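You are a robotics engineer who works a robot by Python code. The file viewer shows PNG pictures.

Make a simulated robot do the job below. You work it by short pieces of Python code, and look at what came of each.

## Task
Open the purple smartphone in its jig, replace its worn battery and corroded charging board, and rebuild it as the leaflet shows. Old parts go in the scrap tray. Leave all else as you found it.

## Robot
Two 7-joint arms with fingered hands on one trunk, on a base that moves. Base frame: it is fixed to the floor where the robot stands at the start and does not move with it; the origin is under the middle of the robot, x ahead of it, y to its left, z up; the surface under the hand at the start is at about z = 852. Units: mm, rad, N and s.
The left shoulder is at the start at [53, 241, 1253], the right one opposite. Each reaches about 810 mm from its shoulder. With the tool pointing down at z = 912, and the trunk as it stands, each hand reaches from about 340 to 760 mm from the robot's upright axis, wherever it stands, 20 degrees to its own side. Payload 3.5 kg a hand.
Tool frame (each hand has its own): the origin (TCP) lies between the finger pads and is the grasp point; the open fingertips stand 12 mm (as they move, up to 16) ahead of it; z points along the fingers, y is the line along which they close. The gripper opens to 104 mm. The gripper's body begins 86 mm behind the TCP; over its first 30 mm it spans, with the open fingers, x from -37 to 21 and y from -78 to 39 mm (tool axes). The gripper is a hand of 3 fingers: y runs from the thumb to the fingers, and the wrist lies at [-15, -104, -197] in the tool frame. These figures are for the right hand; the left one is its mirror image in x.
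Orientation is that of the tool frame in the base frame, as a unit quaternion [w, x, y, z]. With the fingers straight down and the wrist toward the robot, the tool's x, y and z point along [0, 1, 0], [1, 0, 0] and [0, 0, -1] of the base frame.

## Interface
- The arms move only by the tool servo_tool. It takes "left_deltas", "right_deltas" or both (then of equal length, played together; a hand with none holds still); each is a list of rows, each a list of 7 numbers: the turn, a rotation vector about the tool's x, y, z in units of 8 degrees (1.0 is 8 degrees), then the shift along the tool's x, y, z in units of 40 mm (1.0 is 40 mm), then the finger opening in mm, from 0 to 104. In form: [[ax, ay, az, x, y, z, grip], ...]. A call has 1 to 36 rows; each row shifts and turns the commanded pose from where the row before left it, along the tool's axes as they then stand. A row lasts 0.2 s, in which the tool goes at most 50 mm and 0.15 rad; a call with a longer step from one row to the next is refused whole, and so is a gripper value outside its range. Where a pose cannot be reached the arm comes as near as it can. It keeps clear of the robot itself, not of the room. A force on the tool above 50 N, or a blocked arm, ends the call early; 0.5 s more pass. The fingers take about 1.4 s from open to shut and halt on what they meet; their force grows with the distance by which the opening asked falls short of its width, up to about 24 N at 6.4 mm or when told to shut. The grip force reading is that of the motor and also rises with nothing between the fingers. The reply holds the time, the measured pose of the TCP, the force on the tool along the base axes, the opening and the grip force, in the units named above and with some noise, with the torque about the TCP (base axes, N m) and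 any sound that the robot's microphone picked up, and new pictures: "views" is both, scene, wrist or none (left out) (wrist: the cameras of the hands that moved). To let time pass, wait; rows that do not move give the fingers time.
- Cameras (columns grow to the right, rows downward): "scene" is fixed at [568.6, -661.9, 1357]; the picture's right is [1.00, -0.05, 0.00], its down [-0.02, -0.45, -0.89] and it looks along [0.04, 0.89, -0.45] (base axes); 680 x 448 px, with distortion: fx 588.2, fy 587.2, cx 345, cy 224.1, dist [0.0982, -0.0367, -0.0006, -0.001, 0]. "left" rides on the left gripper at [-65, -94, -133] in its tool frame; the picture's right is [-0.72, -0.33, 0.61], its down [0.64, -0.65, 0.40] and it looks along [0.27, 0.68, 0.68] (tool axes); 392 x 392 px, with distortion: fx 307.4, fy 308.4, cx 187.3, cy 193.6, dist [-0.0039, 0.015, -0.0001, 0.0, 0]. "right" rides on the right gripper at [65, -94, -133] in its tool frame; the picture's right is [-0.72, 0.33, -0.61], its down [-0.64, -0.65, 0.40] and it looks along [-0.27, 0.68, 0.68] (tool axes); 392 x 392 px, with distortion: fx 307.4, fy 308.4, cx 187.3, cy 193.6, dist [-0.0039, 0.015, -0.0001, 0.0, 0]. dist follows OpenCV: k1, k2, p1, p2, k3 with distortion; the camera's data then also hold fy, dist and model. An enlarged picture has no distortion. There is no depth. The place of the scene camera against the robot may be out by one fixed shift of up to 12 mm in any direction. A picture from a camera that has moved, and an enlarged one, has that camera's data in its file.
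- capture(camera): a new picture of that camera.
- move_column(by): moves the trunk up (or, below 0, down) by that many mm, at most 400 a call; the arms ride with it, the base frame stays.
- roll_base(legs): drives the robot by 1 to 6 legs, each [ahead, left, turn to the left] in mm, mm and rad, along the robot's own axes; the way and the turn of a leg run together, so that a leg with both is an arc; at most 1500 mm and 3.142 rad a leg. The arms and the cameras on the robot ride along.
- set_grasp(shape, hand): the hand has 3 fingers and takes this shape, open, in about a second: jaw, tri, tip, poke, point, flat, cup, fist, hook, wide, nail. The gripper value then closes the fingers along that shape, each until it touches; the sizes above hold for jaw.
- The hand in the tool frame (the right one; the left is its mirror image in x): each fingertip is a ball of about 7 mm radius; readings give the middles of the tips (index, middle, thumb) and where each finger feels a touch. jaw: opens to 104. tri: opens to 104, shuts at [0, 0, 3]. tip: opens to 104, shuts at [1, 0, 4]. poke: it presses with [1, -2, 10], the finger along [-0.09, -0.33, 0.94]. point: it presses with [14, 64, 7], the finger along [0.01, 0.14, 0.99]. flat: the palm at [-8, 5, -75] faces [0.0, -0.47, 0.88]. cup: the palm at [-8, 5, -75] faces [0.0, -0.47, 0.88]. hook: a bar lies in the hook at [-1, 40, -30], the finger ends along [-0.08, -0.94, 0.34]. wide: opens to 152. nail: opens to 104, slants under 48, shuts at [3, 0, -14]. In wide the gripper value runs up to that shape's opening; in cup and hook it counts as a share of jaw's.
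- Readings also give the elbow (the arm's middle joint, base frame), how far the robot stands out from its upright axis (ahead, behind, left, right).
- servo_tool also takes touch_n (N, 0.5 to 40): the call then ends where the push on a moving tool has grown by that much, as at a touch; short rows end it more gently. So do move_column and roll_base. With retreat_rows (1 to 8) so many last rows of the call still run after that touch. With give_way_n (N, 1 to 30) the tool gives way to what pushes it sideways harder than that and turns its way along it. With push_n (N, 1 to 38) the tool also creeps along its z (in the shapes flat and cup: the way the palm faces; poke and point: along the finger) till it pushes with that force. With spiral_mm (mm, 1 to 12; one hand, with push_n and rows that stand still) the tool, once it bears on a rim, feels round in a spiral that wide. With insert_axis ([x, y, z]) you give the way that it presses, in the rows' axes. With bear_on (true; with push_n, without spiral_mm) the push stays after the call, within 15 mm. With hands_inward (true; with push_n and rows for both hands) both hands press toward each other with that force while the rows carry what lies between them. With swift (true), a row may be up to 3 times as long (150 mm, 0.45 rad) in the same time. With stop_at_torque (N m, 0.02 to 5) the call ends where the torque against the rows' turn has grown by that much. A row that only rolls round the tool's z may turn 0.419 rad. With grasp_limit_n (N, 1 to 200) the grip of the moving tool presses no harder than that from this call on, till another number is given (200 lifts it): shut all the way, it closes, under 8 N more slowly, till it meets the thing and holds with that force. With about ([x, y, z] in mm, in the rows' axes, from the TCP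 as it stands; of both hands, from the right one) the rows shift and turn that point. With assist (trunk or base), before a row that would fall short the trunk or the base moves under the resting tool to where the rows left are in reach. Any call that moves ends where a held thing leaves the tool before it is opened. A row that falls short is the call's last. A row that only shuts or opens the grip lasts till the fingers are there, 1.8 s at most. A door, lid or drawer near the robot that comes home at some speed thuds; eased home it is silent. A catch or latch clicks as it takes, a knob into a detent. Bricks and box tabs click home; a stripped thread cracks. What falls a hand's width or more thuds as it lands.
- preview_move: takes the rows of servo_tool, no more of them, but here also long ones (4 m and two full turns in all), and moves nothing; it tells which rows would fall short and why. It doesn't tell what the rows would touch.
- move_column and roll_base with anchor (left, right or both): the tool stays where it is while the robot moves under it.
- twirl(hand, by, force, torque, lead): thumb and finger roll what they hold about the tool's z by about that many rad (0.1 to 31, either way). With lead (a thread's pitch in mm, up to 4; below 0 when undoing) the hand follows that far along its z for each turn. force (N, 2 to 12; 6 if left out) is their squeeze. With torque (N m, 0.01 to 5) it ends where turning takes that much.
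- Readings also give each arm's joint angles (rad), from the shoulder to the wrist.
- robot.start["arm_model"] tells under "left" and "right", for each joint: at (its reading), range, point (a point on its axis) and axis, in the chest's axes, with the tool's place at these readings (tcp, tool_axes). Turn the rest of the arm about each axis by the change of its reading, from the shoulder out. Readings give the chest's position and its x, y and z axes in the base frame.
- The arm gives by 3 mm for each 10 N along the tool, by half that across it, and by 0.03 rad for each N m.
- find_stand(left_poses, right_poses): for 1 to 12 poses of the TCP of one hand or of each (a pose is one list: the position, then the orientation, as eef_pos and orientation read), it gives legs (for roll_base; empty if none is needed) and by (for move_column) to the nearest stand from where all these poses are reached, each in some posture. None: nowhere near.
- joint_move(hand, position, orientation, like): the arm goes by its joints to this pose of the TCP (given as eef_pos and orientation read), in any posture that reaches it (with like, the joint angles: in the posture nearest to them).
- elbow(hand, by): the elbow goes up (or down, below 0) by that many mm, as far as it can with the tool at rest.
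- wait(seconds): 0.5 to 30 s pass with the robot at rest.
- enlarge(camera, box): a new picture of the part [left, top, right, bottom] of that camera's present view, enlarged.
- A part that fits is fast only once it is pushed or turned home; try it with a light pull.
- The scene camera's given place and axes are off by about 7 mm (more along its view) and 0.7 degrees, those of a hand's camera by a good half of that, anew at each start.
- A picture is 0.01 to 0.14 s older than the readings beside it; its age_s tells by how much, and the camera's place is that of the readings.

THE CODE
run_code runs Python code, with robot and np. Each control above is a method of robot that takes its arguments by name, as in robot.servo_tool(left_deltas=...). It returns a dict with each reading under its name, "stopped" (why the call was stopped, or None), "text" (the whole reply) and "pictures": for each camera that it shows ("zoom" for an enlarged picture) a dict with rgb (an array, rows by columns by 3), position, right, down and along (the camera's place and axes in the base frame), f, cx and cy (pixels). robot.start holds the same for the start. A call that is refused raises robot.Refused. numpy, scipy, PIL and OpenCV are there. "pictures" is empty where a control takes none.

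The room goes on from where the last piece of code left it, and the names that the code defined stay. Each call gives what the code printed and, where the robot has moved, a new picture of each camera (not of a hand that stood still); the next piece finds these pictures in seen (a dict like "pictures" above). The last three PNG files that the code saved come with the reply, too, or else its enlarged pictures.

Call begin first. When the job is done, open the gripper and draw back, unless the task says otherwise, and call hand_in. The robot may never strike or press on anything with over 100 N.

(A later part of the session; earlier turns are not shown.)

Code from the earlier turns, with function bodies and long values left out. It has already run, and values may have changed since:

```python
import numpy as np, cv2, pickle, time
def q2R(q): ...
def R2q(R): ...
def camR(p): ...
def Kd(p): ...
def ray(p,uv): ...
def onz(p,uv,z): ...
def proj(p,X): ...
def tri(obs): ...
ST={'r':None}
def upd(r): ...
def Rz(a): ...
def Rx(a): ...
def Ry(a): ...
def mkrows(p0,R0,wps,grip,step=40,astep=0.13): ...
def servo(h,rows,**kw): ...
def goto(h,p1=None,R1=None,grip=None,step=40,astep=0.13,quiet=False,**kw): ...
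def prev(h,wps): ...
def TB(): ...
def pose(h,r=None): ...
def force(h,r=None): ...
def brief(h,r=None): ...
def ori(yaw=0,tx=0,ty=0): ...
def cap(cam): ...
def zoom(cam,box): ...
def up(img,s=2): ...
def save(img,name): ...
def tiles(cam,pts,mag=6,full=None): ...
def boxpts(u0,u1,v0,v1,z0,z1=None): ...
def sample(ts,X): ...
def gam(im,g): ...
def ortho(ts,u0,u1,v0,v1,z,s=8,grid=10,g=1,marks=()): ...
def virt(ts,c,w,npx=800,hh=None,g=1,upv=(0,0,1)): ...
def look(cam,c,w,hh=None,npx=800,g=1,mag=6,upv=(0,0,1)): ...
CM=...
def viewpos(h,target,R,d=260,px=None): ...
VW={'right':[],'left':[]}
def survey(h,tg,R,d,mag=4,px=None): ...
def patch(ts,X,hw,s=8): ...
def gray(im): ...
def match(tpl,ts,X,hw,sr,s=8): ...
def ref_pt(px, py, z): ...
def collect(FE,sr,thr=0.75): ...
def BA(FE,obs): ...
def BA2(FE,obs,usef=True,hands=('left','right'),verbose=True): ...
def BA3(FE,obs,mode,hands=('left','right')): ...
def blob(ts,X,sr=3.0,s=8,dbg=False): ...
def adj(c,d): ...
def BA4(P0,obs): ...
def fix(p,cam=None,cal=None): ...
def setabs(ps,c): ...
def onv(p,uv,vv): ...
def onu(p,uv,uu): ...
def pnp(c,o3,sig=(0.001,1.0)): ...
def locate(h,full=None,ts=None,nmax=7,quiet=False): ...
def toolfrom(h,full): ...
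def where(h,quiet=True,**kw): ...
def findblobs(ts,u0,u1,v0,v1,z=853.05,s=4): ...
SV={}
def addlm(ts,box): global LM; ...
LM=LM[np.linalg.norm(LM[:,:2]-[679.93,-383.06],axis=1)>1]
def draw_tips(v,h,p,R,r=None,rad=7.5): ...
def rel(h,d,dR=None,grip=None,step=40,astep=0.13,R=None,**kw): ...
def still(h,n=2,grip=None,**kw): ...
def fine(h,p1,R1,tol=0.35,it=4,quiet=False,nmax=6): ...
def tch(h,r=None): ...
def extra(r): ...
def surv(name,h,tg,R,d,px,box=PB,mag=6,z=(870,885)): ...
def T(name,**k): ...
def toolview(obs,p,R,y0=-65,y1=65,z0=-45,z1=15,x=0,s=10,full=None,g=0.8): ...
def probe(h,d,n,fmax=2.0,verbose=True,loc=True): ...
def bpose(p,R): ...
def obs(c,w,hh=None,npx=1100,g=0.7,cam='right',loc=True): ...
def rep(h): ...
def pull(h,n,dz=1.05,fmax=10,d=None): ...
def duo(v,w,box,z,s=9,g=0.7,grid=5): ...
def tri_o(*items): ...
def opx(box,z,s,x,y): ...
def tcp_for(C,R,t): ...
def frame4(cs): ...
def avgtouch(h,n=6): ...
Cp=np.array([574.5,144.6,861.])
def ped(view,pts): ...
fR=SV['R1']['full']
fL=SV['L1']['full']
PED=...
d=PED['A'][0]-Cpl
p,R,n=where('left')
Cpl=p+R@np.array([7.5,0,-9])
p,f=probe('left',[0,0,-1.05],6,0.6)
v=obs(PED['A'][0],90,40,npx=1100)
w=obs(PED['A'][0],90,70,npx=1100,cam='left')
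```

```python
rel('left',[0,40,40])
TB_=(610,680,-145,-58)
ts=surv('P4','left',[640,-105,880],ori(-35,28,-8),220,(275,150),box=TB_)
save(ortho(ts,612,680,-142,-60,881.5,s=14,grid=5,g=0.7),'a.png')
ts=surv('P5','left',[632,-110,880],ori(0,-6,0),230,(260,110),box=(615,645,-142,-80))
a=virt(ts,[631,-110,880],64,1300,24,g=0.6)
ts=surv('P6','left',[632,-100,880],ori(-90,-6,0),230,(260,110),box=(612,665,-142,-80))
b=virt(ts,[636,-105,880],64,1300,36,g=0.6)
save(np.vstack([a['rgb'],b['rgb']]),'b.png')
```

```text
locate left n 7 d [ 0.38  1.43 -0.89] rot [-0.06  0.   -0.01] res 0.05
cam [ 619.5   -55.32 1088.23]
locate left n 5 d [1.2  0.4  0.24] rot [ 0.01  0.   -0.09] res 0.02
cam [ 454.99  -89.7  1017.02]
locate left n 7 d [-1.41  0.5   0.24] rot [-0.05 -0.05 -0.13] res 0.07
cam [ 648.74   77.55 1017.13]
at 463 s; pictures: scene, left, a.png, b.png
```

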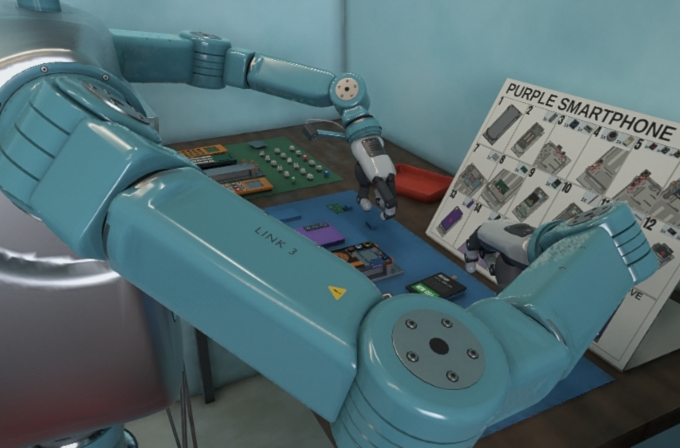

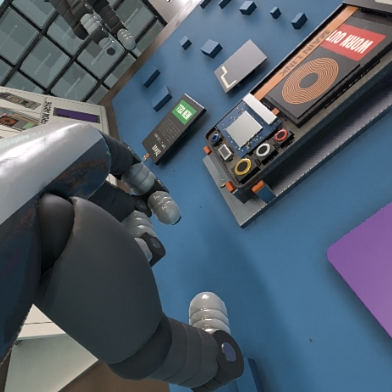

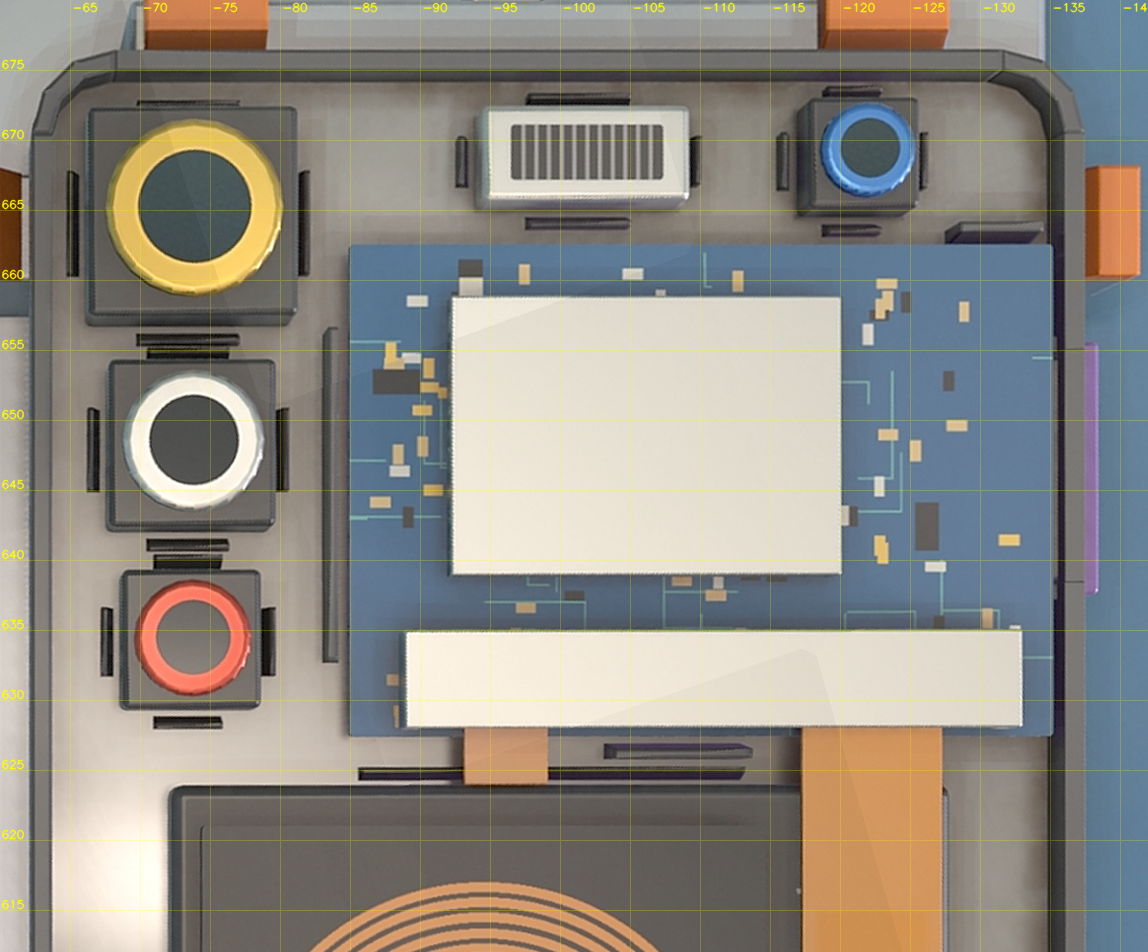

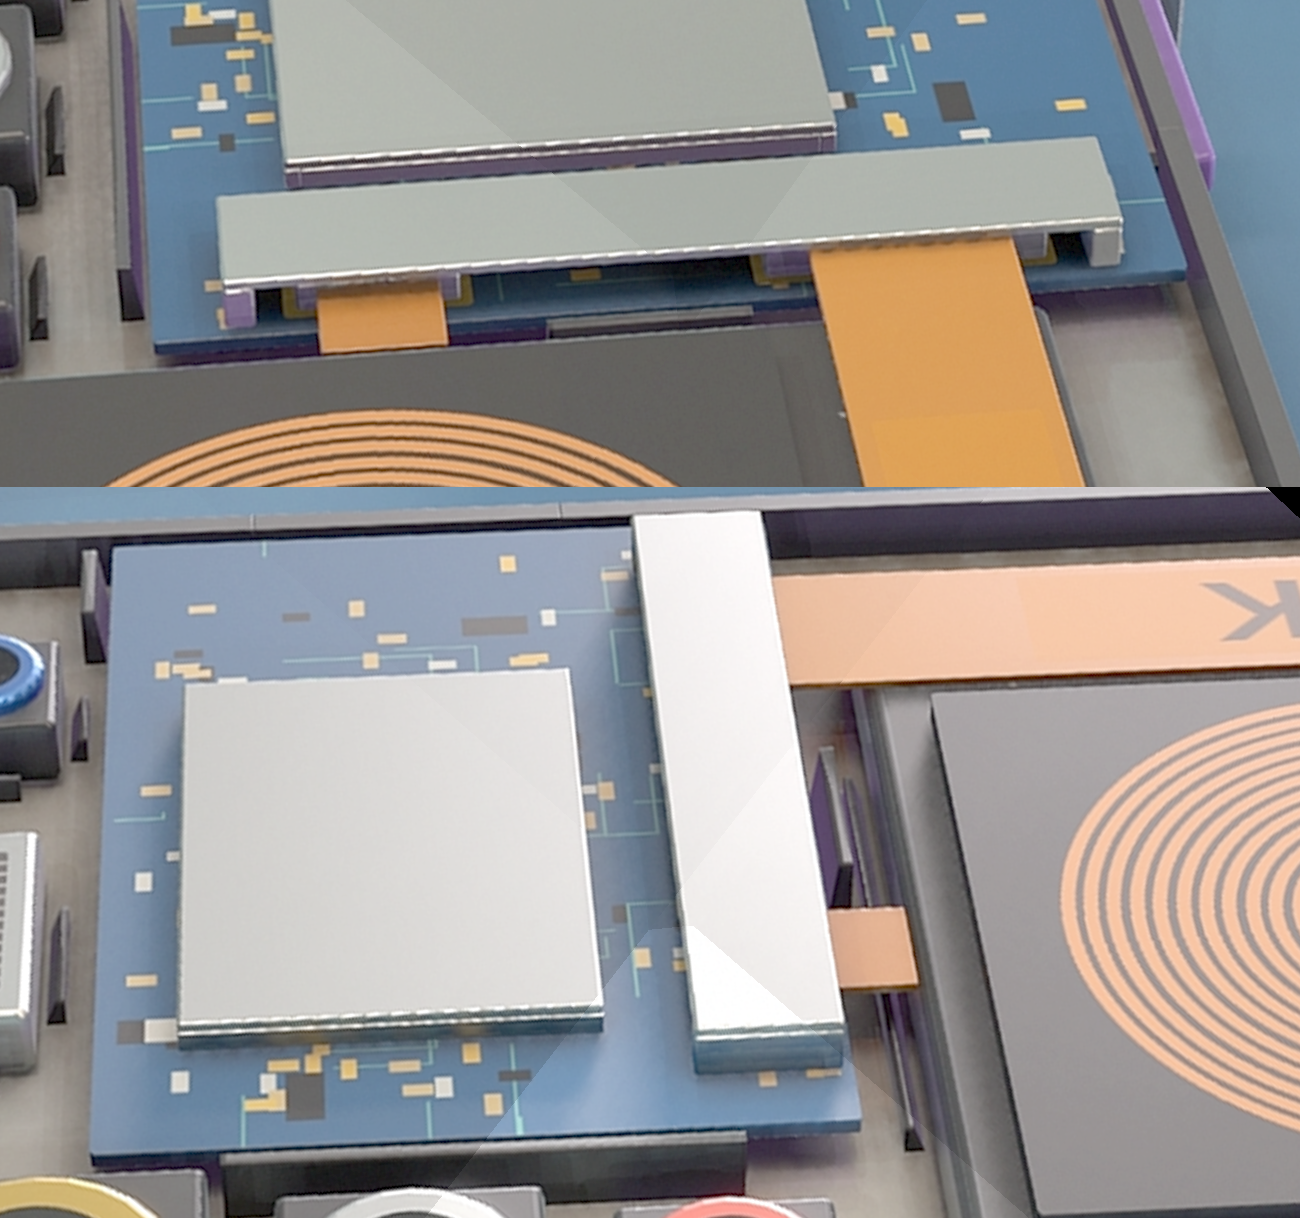

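```python
VV=dict(a=(a,0),b=(b,487))
P4=SV['P4']['full']; bx=(612,680,-142,-60)
def T2(name,o=None,**k):
    it=[(VV[n][0],onz(VV[n][0],(uv[0],uv[1]-VV[n][1]),880)) for n,uv in k.items()]
    if o is not None: it.append((OV[0],opx(OV[1],OV[2],OV[3],*o)))
    X,res=tri_o(*it); print('%-18s'%name,X,res); return X
OV=(P4,bx,881.5,14)
T2('brk NL top',o=(407,725),a=(223,281),b=(840,1023))
T2('brk FL top',o=(407,632),a=(218,198),b=(695,1028))
T2('brk NR top',o=(1021,724),a=(1120,217),b=(761,512))
T2('brk FR top',o=(1021,631),a=(1095,138),b=(634,516))
T2('brk NL bot',a=(226,328),b=(841,1065))
T2('shield NL top',o=(453,573),a=(285,160),b=(602,999))
T2('shield NR top',o=(840,572),a=(833,122),b=(568,670))
T2('main NL top',o=(350,734),a=(155,343),b=(860,1118))
T2('main FL top',o=(350,246),b=(90,1154))
T2('tab NL',o=(465,783),a=(322,352),b=(918,985))
T2('flex L',a=(811,253),b=(791,683)) 
T2('rib L far',o=(326,328),b=(221,1157))
print(onv(a,[(225,290)],-89),onv(b,[(840,1036-487)],-89))
save(np.zeros((4,4,3),np.uint8),'a.png')
```

```text
brk NL top         [628.22 -89.05 881.65] [0.03 0.05 0.06]
brk FL top         [634.9  -89.07 881.66] [0.02 0.1  0.1 ]
brk NR top         [ 628.15 -132.85  881.73] [0.04 0.12 0.1 ]
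brk FR top         [ 634.88 -132.92  881.65] [0.01 0.01 0.02]
brk NL bot         [628.1  -89.06 878.98] [0.09 0.09]
shield NL top      [639.08 -92.55 880.72] [0.1  0.1  0.04]
shield NR top      [ 639.19 -120.32  880.53] [0.03 0.04 0.02]
main NL top        [627.62 -85.51 878.71] [0.06 0.06 0.08]
main FL top        [662.98 -85.43 878.79] [0.02 0.02]
tab NL             [624.07 -93.47 880.17] [0.04 0.04 0.02]
flex L             [ 627.86 -117.54  881.09] [0.04 0.04]
rib L far          [656.9  -83.56 879.84] [0.06 0.06]
[653.97 -89.   860.93] [628.24 -89.   880.87]
at 463 s; pictures: none, as the robot has not moved
```

```python
def opn(h,g,n=3): return still(h,n,grip=g,grasp_limit_n=200)
opn('left',42); goto('left',Cp+[1,0,40],ori(-100),quiet=True)
def fric(dy,depth,F,tilt=0,n=6):
    Rg=ori(-92.9+dy,0,tilt); pg=tcp_for(Cp,Rg,[-1,-0.4,-7.3-depth])
    goto('left',pg+[0,0,9],Rg,quiet=True); fine('left',pg+[0,0,4.2],Rg,tol=0.45,quiet=True,it=3,nmax=4); rel('left',[0,0,-4.2]); p,R,_=where('left',nmax=4); print('dy',dy,'F',F,'depth',-(R.T@(Cp-p))[2]-7.3)
    still('left',2,grip=22,grasp_limit_n=F); still('left',3); avgtouch('left',2)
    for i in range(n):
        r=rel('left',[0,0,1.05])
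        if r['stopped']: break
        r=still('left',2)
        if r['stopped']: break
        rep('left')
    opn('left',42); rel('left',[0,0,5])
fric(-8,1.7,5); fric(-8,1.7,12)
save(np.zeros((4,4,3),np.uint8),'a.png')
```

```text
dy -8 F 5 depth 4.885716948777779
   idx [-4.95 19.5  -6.9 ] mid None th [  2.1  -21.35  -7.  ] F [0.39 0.28 0.88] gap,gf [34.7  5. ] tips [ -1.3  24.3 -14.1  -1.1 -26.3 -15.4]
   left p [577.26 144.33 851.7 ] F [0.17 0.03 0.23] gap 34.6 gf 5.2 [[-5.1, 20.4, -7.7], None, [2.2, -20.5, -7.2]]
   left p [577.26 144.33 852.1 ] F [-0.28 -0.44 -2.07] gap 34.4 gf 4.8 [[-5.3, 20.6, -6.8], None, [2.2, -20.9, -7.1]]
STOPPED: stopped in row 1 (left hand): the held thing left the tool; the commanded pose is now the measured one
dy -8 F 12 depth 1.7244717648479062
   idx [-4.75 20.1  -7.  ] mid None th [  1.75 -20.4   -7.15] F [-0.15 -0.13  2.79] gap,gf [34.1  11.75] tips [ -2.   24.3 -12.9  -1.9 -26.2 -15.1]
   left p [577.77 143.77 851.1 ] F [ 0.14 -0.32  0.31] gap 34.1 gf 11.8 [[-5.3, 20.0, -6.7], None, [2.3, -21.7, -6.9]]
   left p [577.74 143.45 852.9 ] F [-0.02 -0.63 -2.26] gap 33.3 gf 12.5 [[-4.8, 20.0, -6.5], None, [2.3, -20.9, -7.0]]
   left p [577.7  143.36 853.2 ] F [ 0.28 -1.21 -5.2 ] gap 32.9 gf 12.0 [[-4.9, 20.3, -6.2], None, [1.1, -21.1, -6.9]]
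STOPPED: stopped in row 2 (left hand): the held thing left the tool; the commanded pose is now the measured one
at 487 s; pictures: scene, left
```

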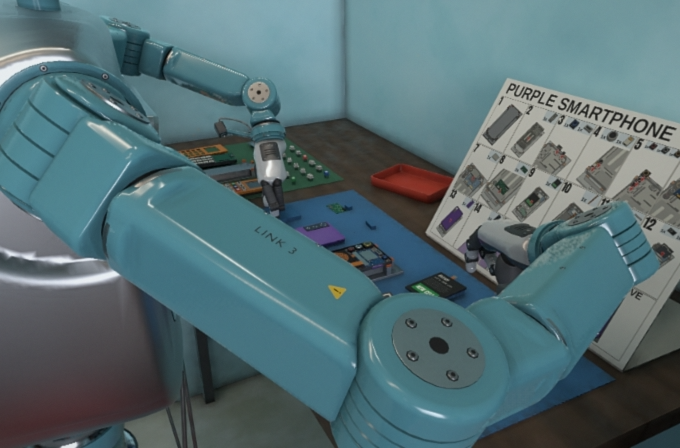

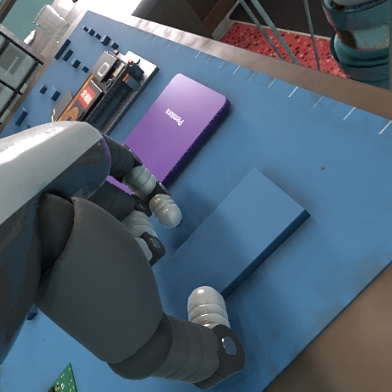

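```python
lib8 = r'''
def nails(g,h='left'):
    xc=np.interp(g,[0,10,30,44],[-4.2,-3.7,-1.8,-1.0]); dz=np.interp(g,[10,30,44,48],[-0.4,-0.3,0,0.2])
    N=np.array([[xc-3.8,g/2+3.0,-7.2+dz],[xc+4.5,g/2+2.6,-8.65+dz],[xc+3.4,-g/2-2.7,-7.45+dz],[xc-5,-g/2-3.1,-7.85+dz]])
    if h=='right': N[:,0]*=-1
    return N
def nailpose(C,yaw,w,ty=-7,dz=0,h='left'):
    N=nails(w-5.5,h); tx=0
    for i in range(4):
        R=ori(yaw,tx,ty); z=(N@R.T)[:,2]; tx+=np.degrees((z[:2].min()-z[2:].min()-dz)/w)
    R=ori(yaw,tx,ty); W=N@R.T; c=W.mean(0); c[2]=W[2:,2].min()
    return np.array(C,float)-c,R
def nailz(h='left',g=None,pr=None):
    p,R=pr or where(h)[:2]; W=p+nails(ST['r'][h+'_finger_gap'] if g is None else g,h)@R.T
    print('  nails idx',W[0],W[1],'th',W[2],W[3]); return W
def opn(h,g,n=3): return still(h,n,grip=g,grasp_limit_n=200)
def obs(c,w,hh=None,npx=1100,g=0.7,cam='right',loc=True):
    hh=hh or w*0.55; v=look(cam,c,w,hh,npx,g)
    if loc and cam!='scene':
        full,n=locate(cam,quiet=True,nmax=5); setabs(v['ts'],full); ts=v['ts']; v=virt(ts,c,w,npx,hh,g); v['ts']=ts
    return v
def both(c,w=80,npx=1100,h1=None,h2=None,name='a.png'):
    v=obs(c,w,h1 or w*0.45,npx); x=obs(c,w,h2 or w*0.7,npx,cam='left'); save(np.vstack([v['rgb'],x['rgb']]),name); return v,x
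_pnp=pnp
def pnp(c,o3,sig=(0.001,1.0)):
    o3=list(o3)
    while True:
        q,d,r=_pnp(c,o3,sig); e=np.linalg.norm(r,axis=1)
        if len(o3)>2 and (e.max()>0.3 or np.abs(d[3:]).max()>3.2):
            best=None
            for k in range(len(o3)):
                o=o3[:k]+o3[k+1:]; q2,d2,r2=_pnp(c,o,sig); s=(r2**2).sum()/0.05**2+(d2[3:]**2).sum()+((d2[:3]/sig[0])**2).sum()
                if best is None or s<best[0]: best=(s,o)
            o3=best[1]; continue
        if e.max()>0.3 or np.abs(d[3:]).max()>3.2: print('   locate doubtful',len(o3),d[3:],e.max())
        return q,d,r
def observer(c,yaw=80,tx=-22,d=300,px=(125,130)):
    R=ori(yaw,tx,0); p=viewpos('right',c,R,d,px); goto('right',p,R,quiet=True); extra(ST['r']); upd(robot.wait(seconds=0.5)); print('observer tcp',p,'cam',p+R@CM['right'][0])
'''
open('lib8.py','w').write(lib8); exec(lib8)
rel('left',[0,0,60],step=20); opn('left',47)
observer([535,-110,883],yaw=68,tx=-18,d=310)
pg,Rg=nailpose([531,-109.5,880.8],-93,47.8); print(pg)
goto('left',pg+[0,0,40],Rg,quiet=True); extra(ST['r']); fine('left',pg+[0,0,5.25],Rg,tol=0.5); nailz()
v,w=both([531,-109.5,884])
```

```text
observer tcp [ 541.95 -272.6   921.37] cam [ 432.8  -369.25 1018.82]
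[ 531.36 -109.46  873.34]
 fine left n 3 e [  1.07  -1.   -35.86] er [ 0.08 -0.01  0.09]
locate: only 1 landmarks
 fine left n 1 e [0.35 1.01 1.18] er [0.22 0.06 0.03]
locate: only 0 landmarks
 fine left n None e [-1.9  -1.83 -1.58] er [-0.35  0.27  0.15]
locate: only 0 landmarks
  nails idx [ 527.83 -134.57  887.16] [ 536.25 -134.64  887.63] th [537.95 -81.24 887.61] [529.69 -80.41 889.  ]
locate: only 0 landmarks
at 494 s; pictures: scene, right, left, a.png
```

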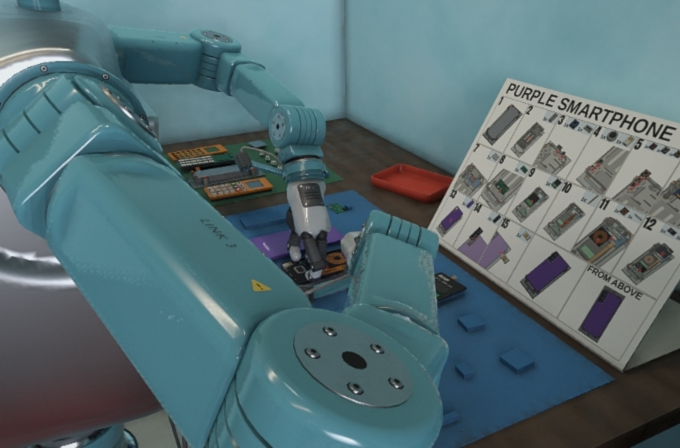

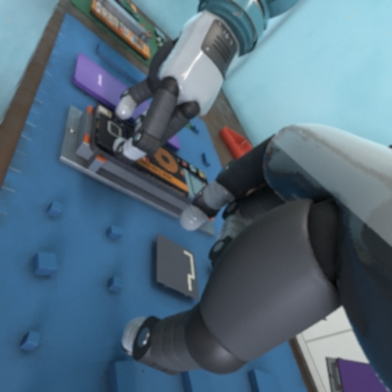

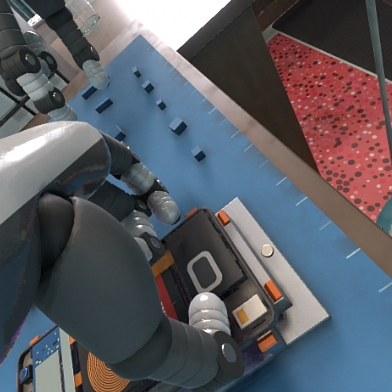

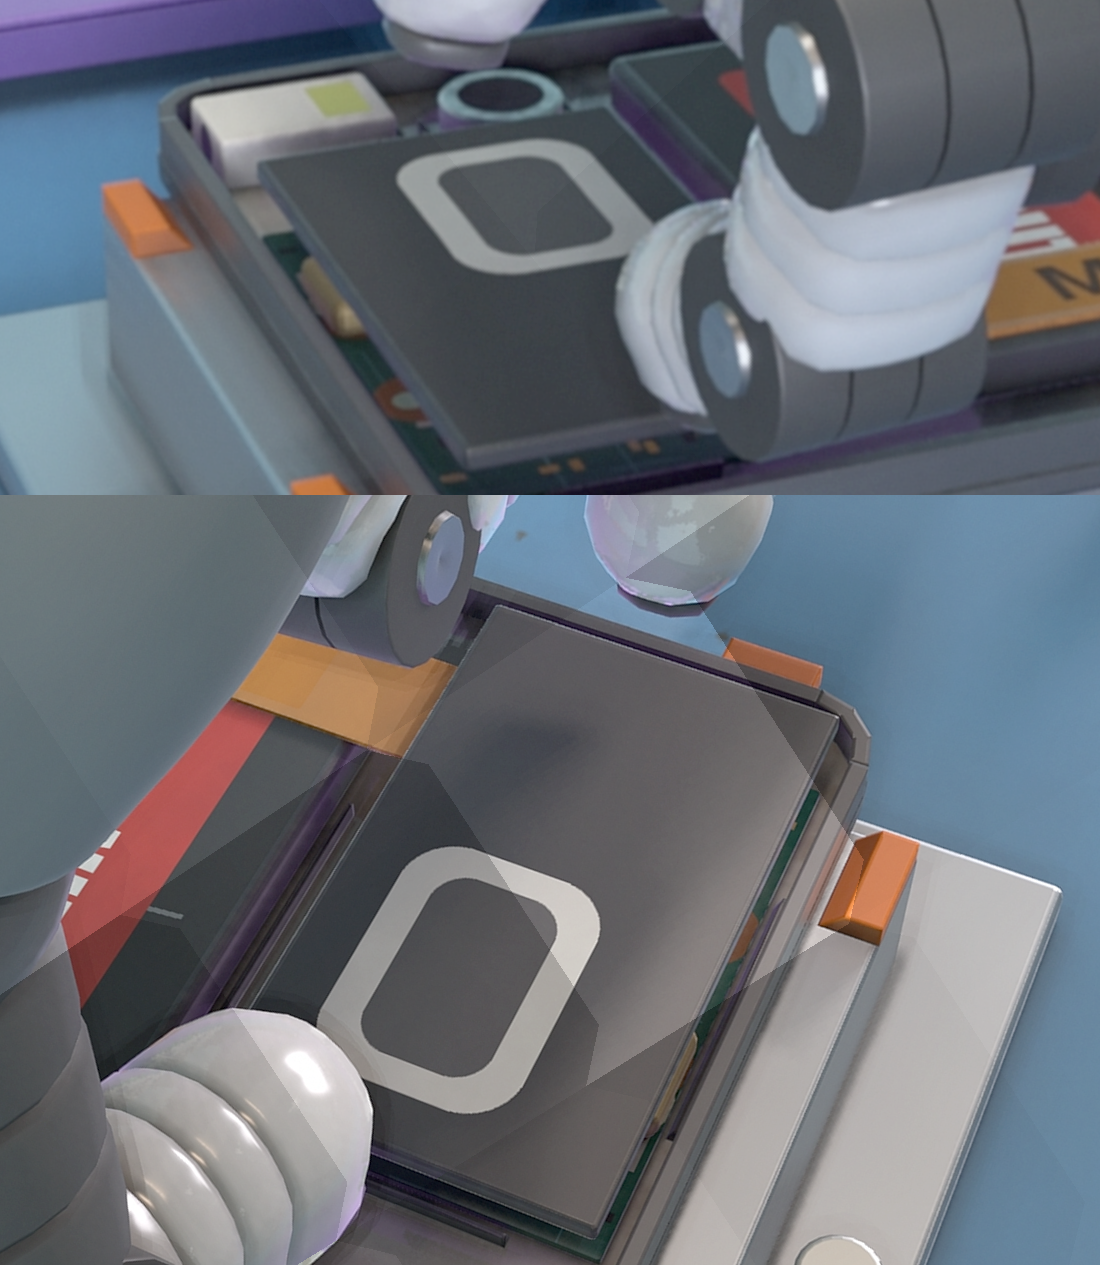

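```python
lib9 = r'''
def patch(ts,X,hw,s=8): return ortho(ts,X[0]-hw,X[0]+hw,X[1]-hw,X[1]+hw,X[2],s=s,grid=0)
def gray(im):
    g=cv2.cvtColor(im,cv2.COLOR_RGB2GRAY).astype(np.float32); return cv2.GaussianBlur(g,(0,0),1.2)-cv2.GaussianBlur(g,(0,0),10)
def mktpl(ts,X,hw,s=8): return gray(patch(ts,X,hw+3,s))[3*s:-3*s,3*s:-3*s]
def match(tpl,ts,X,hw,sr,s=8):
    im=patch(ts,X,hw+sr,s)
    if (im.sum(2)==0).mean()>0.05: return None,0
    res=cv2.matchTemplate(gray(im),tpl,cv2.TM_CCOEFF_NORMED)
    _,mx,_,(x,y)=cv2.minMaxLoc(res)
    if not(0<x<res.shape[1]-1 and 0<y<res.shape[0]-1): return None,0
    dx=.5*(res[y,x-1]-res[y,x+1])/(res[y,x-1]-2*res[y,x]+res[y,x+1]); dy=.5*(res[y-1,x]-res[y+1,x])/(res[y-1,x]-2*res[y,x]+res[y+1,x])
    return np.array([X[0]-((y+dy)/s-sr),X[1]-((x+dx)/s-sr),X[2]]),mx
def refine3(refts,X,hw,others,it=3,sr=3,thr=0.6):
    X=np.array(X,float); r0=fix(refts[0]); d0=X-r0['position']
    for i in range(it):
        tpl=mktpl(refts,X,hw); items=[(r0,X)]; scs=[]
        for ts in others:
            Y,sc=match(tpl,ts,X,hw,sr); scs.append(round(sc,2))
            if sc>thr: items.append((fix(ts[0]),Y))
        if len(items)<2: print('no match',scs); return None
        Z,res=tri_o(*items); X=r0['position']+d0*(Z[2]-r0['position'][2])/d0[2]
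    print(X,scs,res); return X
def tri_o(*items):
    A=np.zeros((3,3));b=np.zeros(3);L=[]
    for view,P in items:
        o=np.array(view['position']); d=np.array(P,float)-o; d/=np.linalg.norm(d); M=np.eye(3)-np.outer(d,d); A+=M;b+=M@o;L.append((o,d))
    X=np.linalg.solve(A,b); return X,np.round([np.linalg.norm(np.cross(X-o,d)) for o,d in L],2)
def locate(h,full=None,ts=None,nmax=7,quiet=False):
    full=full or cap(h); o3=[]
    allX=np.vstack([LM]+[t[0] for t in TL]); nb=len(LM)
    Xc=(allX-full['position'])@camR(full); uv=proj(full,allX); d=np.linalg.norm(Xc,axis=1)
    ok=(Xc[:,2]>50)&(np.abs(Xc[:,:2]/Xc[:,2:]).max(1)<0.7)&(uv.min(1)>10)&(uv.max(1)<382)
    f=full['rgb'].astype(float); cand=[]
    for i in np.where(ok)[0]:
        x,y=np.round(uv[i]).astype(int)
        if i<nb:
            pt=f[y-3:y+4,x-3:x+4].reshape(-1,3)
            if (pt[:,2]>1.3*pt[:,0]).mean()>0.85 and (pt[:,1]>1.15*pt[:,0]).mean()>0.85: cand.append(i)
        else:
            xx=x if h=='left' else 375-x
            if not(y>110 and xx<(y-110)*0.0+150) and d[i]<420: cand.append(i)
    zs=list(ts) if ts else []; got=[]; tries=0
    while cand and (len(o3)<nmax or ts) and tries<nmax+10:
        sc=[ (min([np.linalg.norm(uv[i]-uv[j]) for j in got]+[120]))/d[i]**1.5 for i in cand]
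        i=cand.pop(int(np.argmax(sc))); X=allX[i]; m=7 if i<nb else TL[i-nb][2]+4
        bp=boxpts(X[0]-m,X[0]+m,X[1]-m,X[1]+m,X[2])
        cov=any((proj(z,bp).min()>0 and proj(z,bp).max()<391) for z in zs)
        if not cov and not ts:
            x,y=np.clip(uv[i]-39,0,392-78); zs.append(zoom(h,[x,y,x+78,y+78])); tries+=1
        if i<nb: Y=blob(zs,X,3.5)
        else:
            Y,s_=match(TL[i-nb][1],zs,X,TL[i-nb][2],3.5)
            if s_<0.78: Y=None
        if Y is not None: o3.append((X,proj(full,Y))); got.append(i)
    if len(o3)<2:
        print('locate: only',len(o3),'landmarks')
        if not o3: return full,None
    c,dd,r=pnp(full,o3)
    setabs([full]+(ts or []),c)
    if not quiet: print('locate',h,'n',len(o3),'d',dd[3:],'rot',np.degrees(dd[:3]),'res',np.round(np.abs(r).max(),2),got)
    return full,len(o3)
'''
open('lib9.py','w').write(lib9); exec(lib9)
TL=[]
X0=np.array([470,104.8,853.05]); tp=mktpl(SV['L1']['ts'],X0,5.5)
A=[]
for k in range(-4,29):
    X=X0-[0,20*k,0]
    for nm,ts in [('L1',SV['L1']['ts']),('R1',SV['R1']['ts'])]:
        Y,sc=match(tp,ts,X,5.5,3)
        if sc>0.7: A.append((k,Y[0],Y[1])); print(k,nm,Y-X,round(sc,2))
A=np.array(A); cu=np.polyfit(A[:,0],A[:,1],1); cv_=np.polyfit(A[:,0],A[:,2],1)
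for k in range(-4,28): TL.append((np.array([np.polyval(cu,k),np.polyval(cv_,k),853.05]),tp,5.5))
oth=[SV[k]['ts'] for k in('P1','P2','P3','P4','P5','P6')]
for nm,refn,X,hw in [('jack','P1',(527,-72,880.5),3.5),('vib','P1',(540,-74.3,879.5),4),('red','P4',(634.5,-73.8,880.9),3.5),('white','P4',(648.5,-73.8,881.7),4),('yel','P4',(665.2,-73.8,882.1),5),('ear','P4',(669,-102,879),3),('mainR','P4',(646,-127.5,878.8),5),('mainL','P4',(650,-89.3,878.8),3)]:
    print(nm,end=' '); X=refine3(SV[refn]['ts'],X,hw,[SV[k]['ts'] for k in('P1','P2','P3','P4','P5','P6') if k!=refn])
    if X is not None: TL.append((X,mktpl(SV[refn]['ts'],X,hw),hw))
f1=SV['P1']['full']; X=onz(f1,proj(f1,[507,-97.2,882]),860); X=refine3(SV['P1']['ts'],X,3.5,[VW['left'][i]['ts'] for i in (0,6)]+[SV['P3']['ts'],VW['right'][4]['ts']],sr=4)
p,R,n=where('left',quiet=False); print(p,pose('left')[0])
save(np.zeros((4,4,3),np.uint8),'a.png')
```

```text
-4 L1 [ 1.17 -0.02  0.  ] 0.8
-3 L1 [-0.07  0.07  0.  ] 0.97
-2 L1 [-0.04  0.27  0.  ] 0.99
-1 L1 [ 0.03 -0.18  0.  ] 0.93
0 L1 [ 0. -0.  0.] 1.0
1 L1 [0.04 0.18 0.  ] 0.96
20 R1 [ 0.42 -0.28  0.  ] 0.95
21 R1 [ 0.42 -0.09  0.  ] 0.95
22 R1 [ 0.37 -0.57  0.  ] 0.94
23 R1 [ 0.42 -0.38  0.  ] 0.97
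24 R1 [ 0.41 -0.18  0.  ] 0.95
25 R1 [ 0.4  -0.65  0.  ] 0.97
26 R1 [ 0.47 -0.48  0.  ] 0.96
27 R1 [ 0.42 -0.28  0.  ] 0.91
28 R1 [ 0.47 -0.74  0.  ] 0.96
jack [526.96 -72.02 880.18] [0.76, 0.4, 0, 0, 0] [0.09 0.09]
vib [540.   -74.3  879.56] [0.81, 0.73, 0, 0, 0] [0.04 0.04 0.03]
red [634.49 -73.79 881.07] [0.89, 0.58, 0.46, 0, 0.8] [0.06 0.07 0.03]
white [648.51 -73.81 881.62] [0.95, 0.87, 0.82, 0, 0.97] [0.06 0.03 0.06 0.06 0.09]
yel [665.19 -73.79 882.17] [0.96, 0.37, 0.77, 0, 0] [0.04 0.06 0.05]
ear [ 668.63 -101.65  880.55] [0.45, 0.46, 0.45, 0.75, 0.91] [0.65 1.41 0.83]
mainR [ 646.   -127.49  878.83] [0, 0, 0.16, 0.98, 0.77] [0.04 0.04 0.05]
mainL [649.99 -89.29 878.86] [0.27, 0.35, 0.31, 0.94, 0.83] [0.04 0.03 0.04]
[ 502.02 -100.61  859.38] [0.81, 0.79, 0.36, 0.72] [0.03 0.05 0.09 0.08]
locate left n 7 d [-0.63 -0.97 -1.19] rot [-0.02  0.   -0.21] res 0.25 [np.int64(40), np.int64(44), np.int64(42), np.int64(51), np.int64(41), np.int64(46), np.int64(43)]
[ 532.29 -108.8   879.01] [ 533.79 -107.67  877.7 ]
at 494 s; pictures: none, as the robot has not moved
```

```python
TL=[t for t in TL if abs(t[0][0]-668.63)>0.5]; TL.append((X,mktpl(SV['P1']['ts'],X,3.5),3.5))
ticks=TL[:32]; TL=TL[32:]
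rel('left',[0,0,50],step=20)
ts=surv('T1','left',[520,-110,853],ori(-60,25,-5),380,(250,140),box=(460,480,-300,70),mag=5,z=(853,853))
keep=[]
for k,t in enumerate(ticks):
    best=None
    for nm in('T1','L1','R1'):
        Y,sc=match(tp,SV[nm]['ts'],t[0],5.5,3)
        if sc>0.88: best=Y; print(nm,np.round(Y-t[0],2)[:2],end=' '); break
    if best is not None: keep.append((best,tp,5.5))
print(len(keep)); TL=TL+keep
goto('left',pg+[0,0,40],Rg,quiet=True); fine('left',pg+[0,0,5.25],Rg,tol=0.5); where('left',quiet=False); nailz()
p,f=probe('left',[0,0,-1.05],5,0.7); nailz()
v,w=both([531,-109.5,884])
```

```text
locate left n 7 d [0.16 0.02 0.06] rot [ 0.05  0.02 -0.03] res 0.11 [np.int64(27), np.int64(3), np.int64(25), np.int64(5), np.int64(21), np.int64(4), np.int64(34)]
cam [ 475.4     6.48 1208.3 ]
L1 [-0.26 -0.02] L1 [-0.24  0.2 ] L1 [-0.19 -0.23] L1 [-0.22 -0.03] L1 [-0.19  0.16] T1 [-0.09  0.1 ] T1 [-0.19  0.28] T1 [-0.11  0.47] T1 [ 0.07 -0.04] T1 [-0.12  0.19] T1 [-0.04  0.39] T1 [-0.08 -0.08] T1 [-0.09  0.15] T1 [-0.06 -0.09] T1 [-0.01  0.12] T1 [ 0.02 -0.1 ] T1 [ 0.01 -0.06] T1 [0.05 0.18] T1 [ 0.09 -0.22] R1 [0.04 0.06] R1 [0.04 0.26] R1 [-0.03 -0.19] R1 [0.02 0.01] R1 [-0.    0.22] R1 [-0.01 -0.22] R1 [ 0.04 -0.03] R1 [-0.01  0.18] 27
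 fine left n 6 e [ -0.43   0.76 -33.36] er [-0.02  0.34  0.47]
 fine left n 6 e [ 2.08 -0.47  0.73] er [-0.11 -0.15 -0.03]
 fine left n 6 e [-0.6   0.57 -0.23] er [-0.12 -0.03  0.38]
 fine left n 6 e [ 0.11  0.37 -0.84] er [ 0.27 -0.21 -0.15]
 fine left n 6 e [-0.51 -1.11  0.35] er [ 0.14  0.56 -0.57]
locate left n 7 d [-0.1  -0.3   0.01] rot [0.06 0.03 0.02] res 0.07 [np.int64(47), np.int64(49), np.int64(5), np.int64(52), np.int64(50), np.int64(48), np.int64(26)]
  nails idx [ 526.73 -135.4   885.44] [ 535.15 -135.36  885.96] th [536.19 -81.75 885.52] [527.91 -81.01 886.86]
   0 [ 531.69 -108.47  877.23] F [-0.09  0.05  0.21] gap 48.3 None
   1 [ 531.57 -108.89  876.27] F [ 0.03 -0.07  0.15] gap 48.3 None
   2 [ 531.63 -108.88  875.15] F [-0.29 -0.15  0.18] gap 48.3 None
   3 [ 531.6  -108.87  874.52] F [-0.28  0.17  0.05] gap 48.3 None
   4 [ 531.56 -108.99  873.15] F [-0.15 -0.18  0.43] gap 48.3 None
  nails idx [ 526.47 -135.95  880.41] [ 534.89 -135.95  880.91] th [536.21 -82.35 880.5 ] [527.93 -81.57 881.87]
at 508 s; pictures: scene, left, a.png
```

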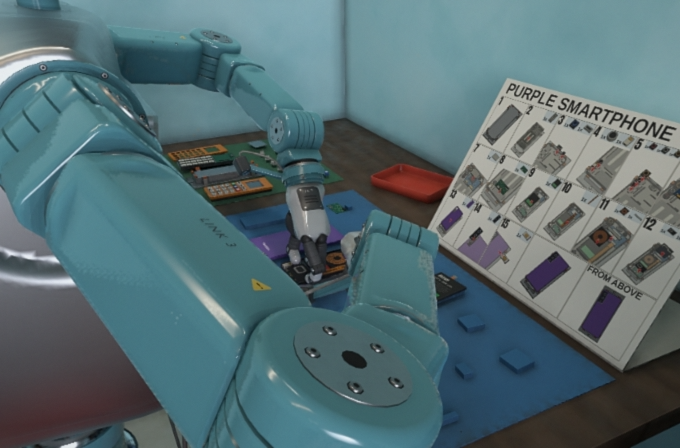

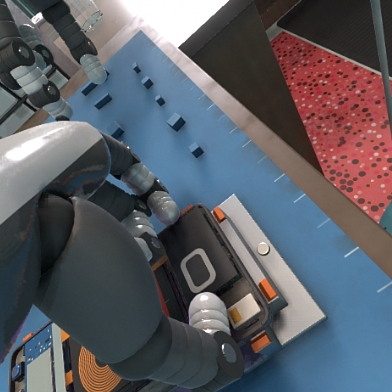

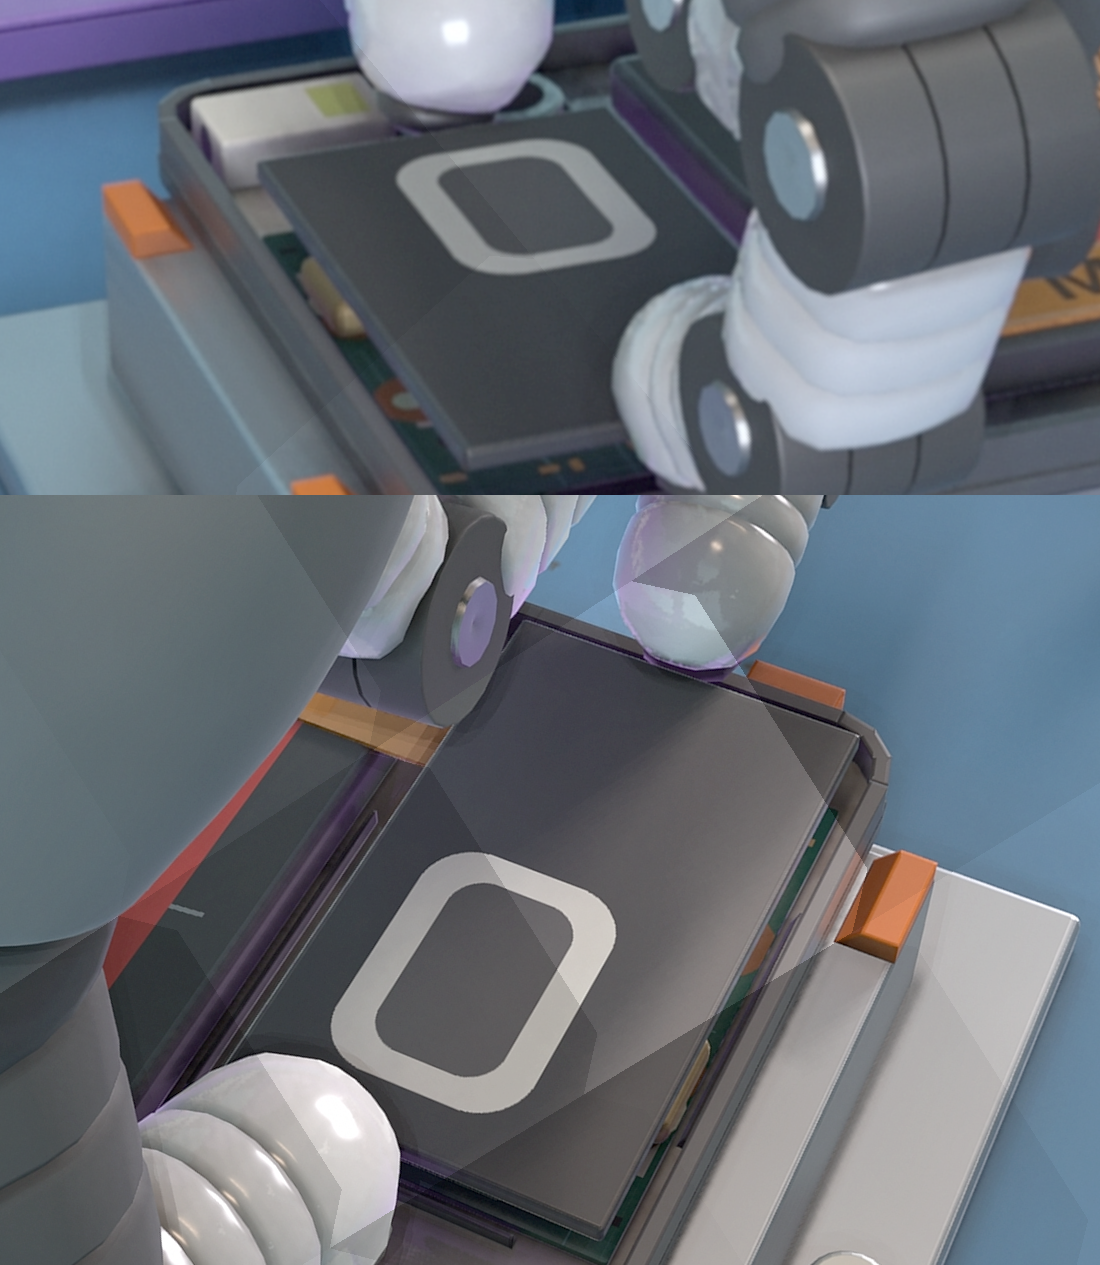

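```python
def pull(h,n,dz=1.05,fmax=10,d=None,after=None):
    for i in range(n):
        r=rel(h,[0,0,dz] if d is None else d); extra(r); heard='heard' in r['text']
        if r['stopped']: break
        if not heard: r=still(h,2); rep(h); heard='heard' in r['text']
        if heard and after and not r['stopped']: r=still(h,2,grasp_limit_n=after); rep(h)
        if heard or force(h)[2]<-fmax or r['stopped']: break
r=still('left',2,grip=35,grasp_limit_n=10); avgtouch('left',2)
pull('left',8,fmax=8,after=4)
v,w=both([531,-109.5,886])
```

```text
idx [ 2.2 25.1 -8. ] mid None th [  3.2  -22.65  -7.3 ] F [-0.58 -1.07  1.46] gap,gf [42.9  10.05] tips [ -1.4  28.6 -13.7  -1.1 -27.5 -15.2]
   left p [ 532.96 -109.26  874.4 ] F [-2.24 -0.14 -0.06] gap 42.5 gf 9.6 [[3.0, 25.6, -8.1], None, [1.6, -22.6, -6.8]]
   left p [ 532.99 -108.95  874.7 ] F [-2.33 -2.27 -1.11] gap 42.5 gf 9.5 [[2.9, 24.9, -6.9], None, [2.7, -23.4, -6.8]]
   left p [ 533.05 -109.31  875.6 ] F [-0.91 -1.24 -3.53] gap 42.4 gf 9.9 [[2.9, 24.6, -6.8], None, [2.6, -23.0, -6.3]]
   left p [ 532.92 -108.37  875.7 ] F [-0.55 -0.5  -4.99] gap 42.1 gf 9.9 [[4.7, 24.8, -6.7], None, [2.5, -23.1, -5.4]]
STOPPED: stopped in row 1 (left hand): the held thing left the tool; the commanded pose is now the measured one
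  >> stopped in row 1 (left hand): the held thing left the tool; the commanded pose is now the measured one
at 515 s; pictures: scene, left, a.png
```

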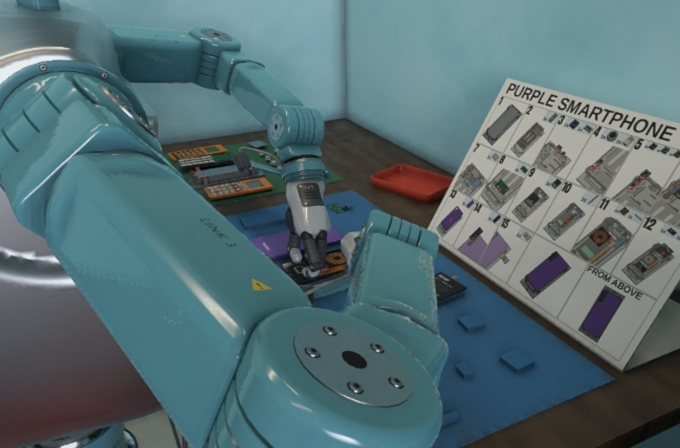

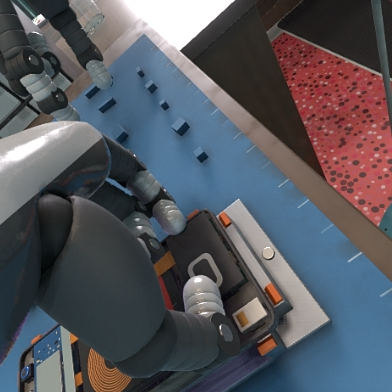

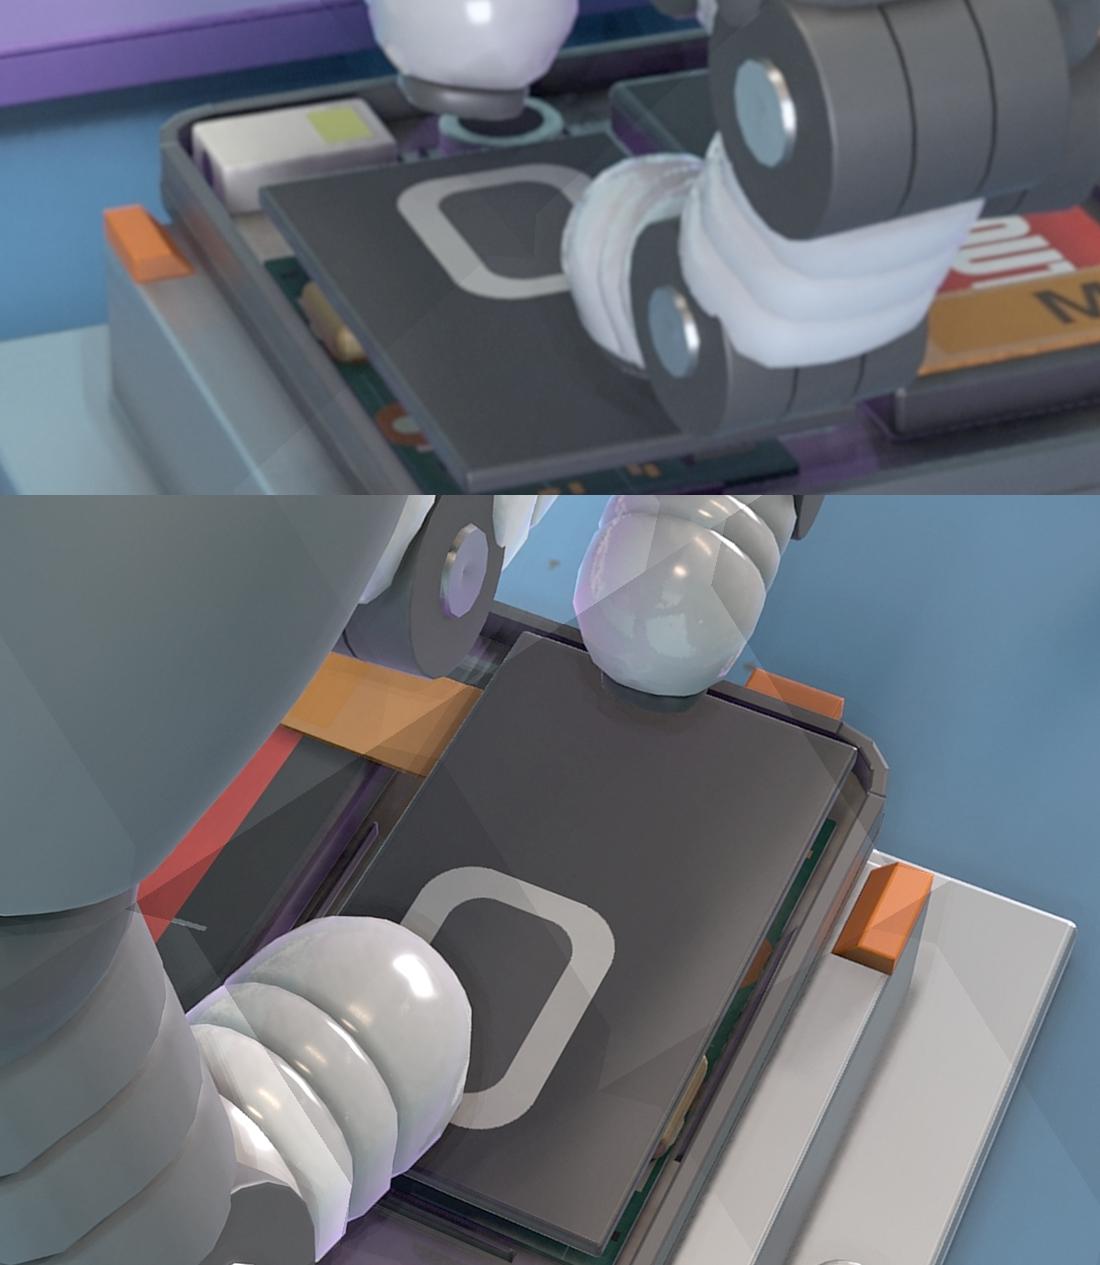

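```python
rel('left',[0,0,6]); opn('left',47)
pg,Rg=nailpose([531,-109.5,880.3],-96,47.8,ty=-6)
fine('left',pg+[0,0,5.25],Rg,tol=0.55,it=3)
p,f=probe('left',[0,0,-1.05],5,0.7); nailz()
r=still('left',2,grip=35,grasp_limit_n=16); avgtouch('left',2)
pull('left',9,fmax=10,after=4)
v,w=both([531,-109.5,886])
```

```text
fine left n 6 e [-0.26 -0.23 -7.22] er [-0.07 -0.54 -3.57]
 fine left n 6 e [-0.15  0.64 -0.33] er [ 0.15  0.02 -0.06]
 fine left n 6 e [-0.53 -0.21  0.46] er [ 0.04 -0.04 -0.07]
   0 [ 531.65 -109.06  876.95] F [-0.03 -0.06  0.3 ] gap 47.1 None
   1 [ 531.63 -109.1   875.89] F [-0.17  0.06 -0.23] gap 47.1 None
   2 [ 531.55 -109.17  874.74] F [-0.24  0.15 -0.08] gap 47.1 None
   3 [ 531.59 -109.1   873.95] F [-0.2  -0.22  0.17] gap 47.1 None
   4 [ 531.52 -109.16  872.8 ] F [-0.4  -0.03  0.23] gap 47.1 None
  nails idx [ 524.77 -135.2   880.14] [ 533.17 -135.67  880.72] th [537.32 -83.41 880.08] [529.09 -82.18 881.36]
   idx [-0.15 24.7  -8.15] mid None th [ -1.45 -24.6   -7.  ] F [ 0.42 -0.68  1.37] gap,gf [41.95 15.95] tips [ -0.6  27.9 -14.9  -0.9 -28.6 -13.7]
   left p [ 533.31 -110.19  872.2 ] F [ 0.65 -0.83  0.87] gap 42.1 gf 15.7 [[-0.1, 23.4, -8.0], None, [-0.5, -24.4, -7.1]]
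   left p [ 533.47 -109.83  872.6 ] F [-0.72 -1.78 -2.08] gap 42.1 gf 16.4 [[-0.7, 25.4, -7.8], None, [-0.5, -22.8, -6.2]]
   left p [ 533.44 -108.93  873.6 ] F [-0.33 -0.49 -5.46] gap 42.0 gf 16.4 [[0.5, 25.3, -6.7], None, [-0.7, -23.0, -6.3]]
   left p [ 533.12 -108.9   873.7 ] F [-0.13 -0.47 -6.4 ] gap 38.9 gf 13.5 [[1.9, 24.5, -7.3], None, [0.1, -22.7, -5.6]]
  >> heard: pop
   left p [ 533.27 -110.28  877.7 ] F [0.11 0.14 0.27] gap 42.4 gf 4.8 [[2.5, 25.7, -7.9], None, [-0.7, -21.7, -8.7]]
at 531 s; pictures: scene, left, a.png
```

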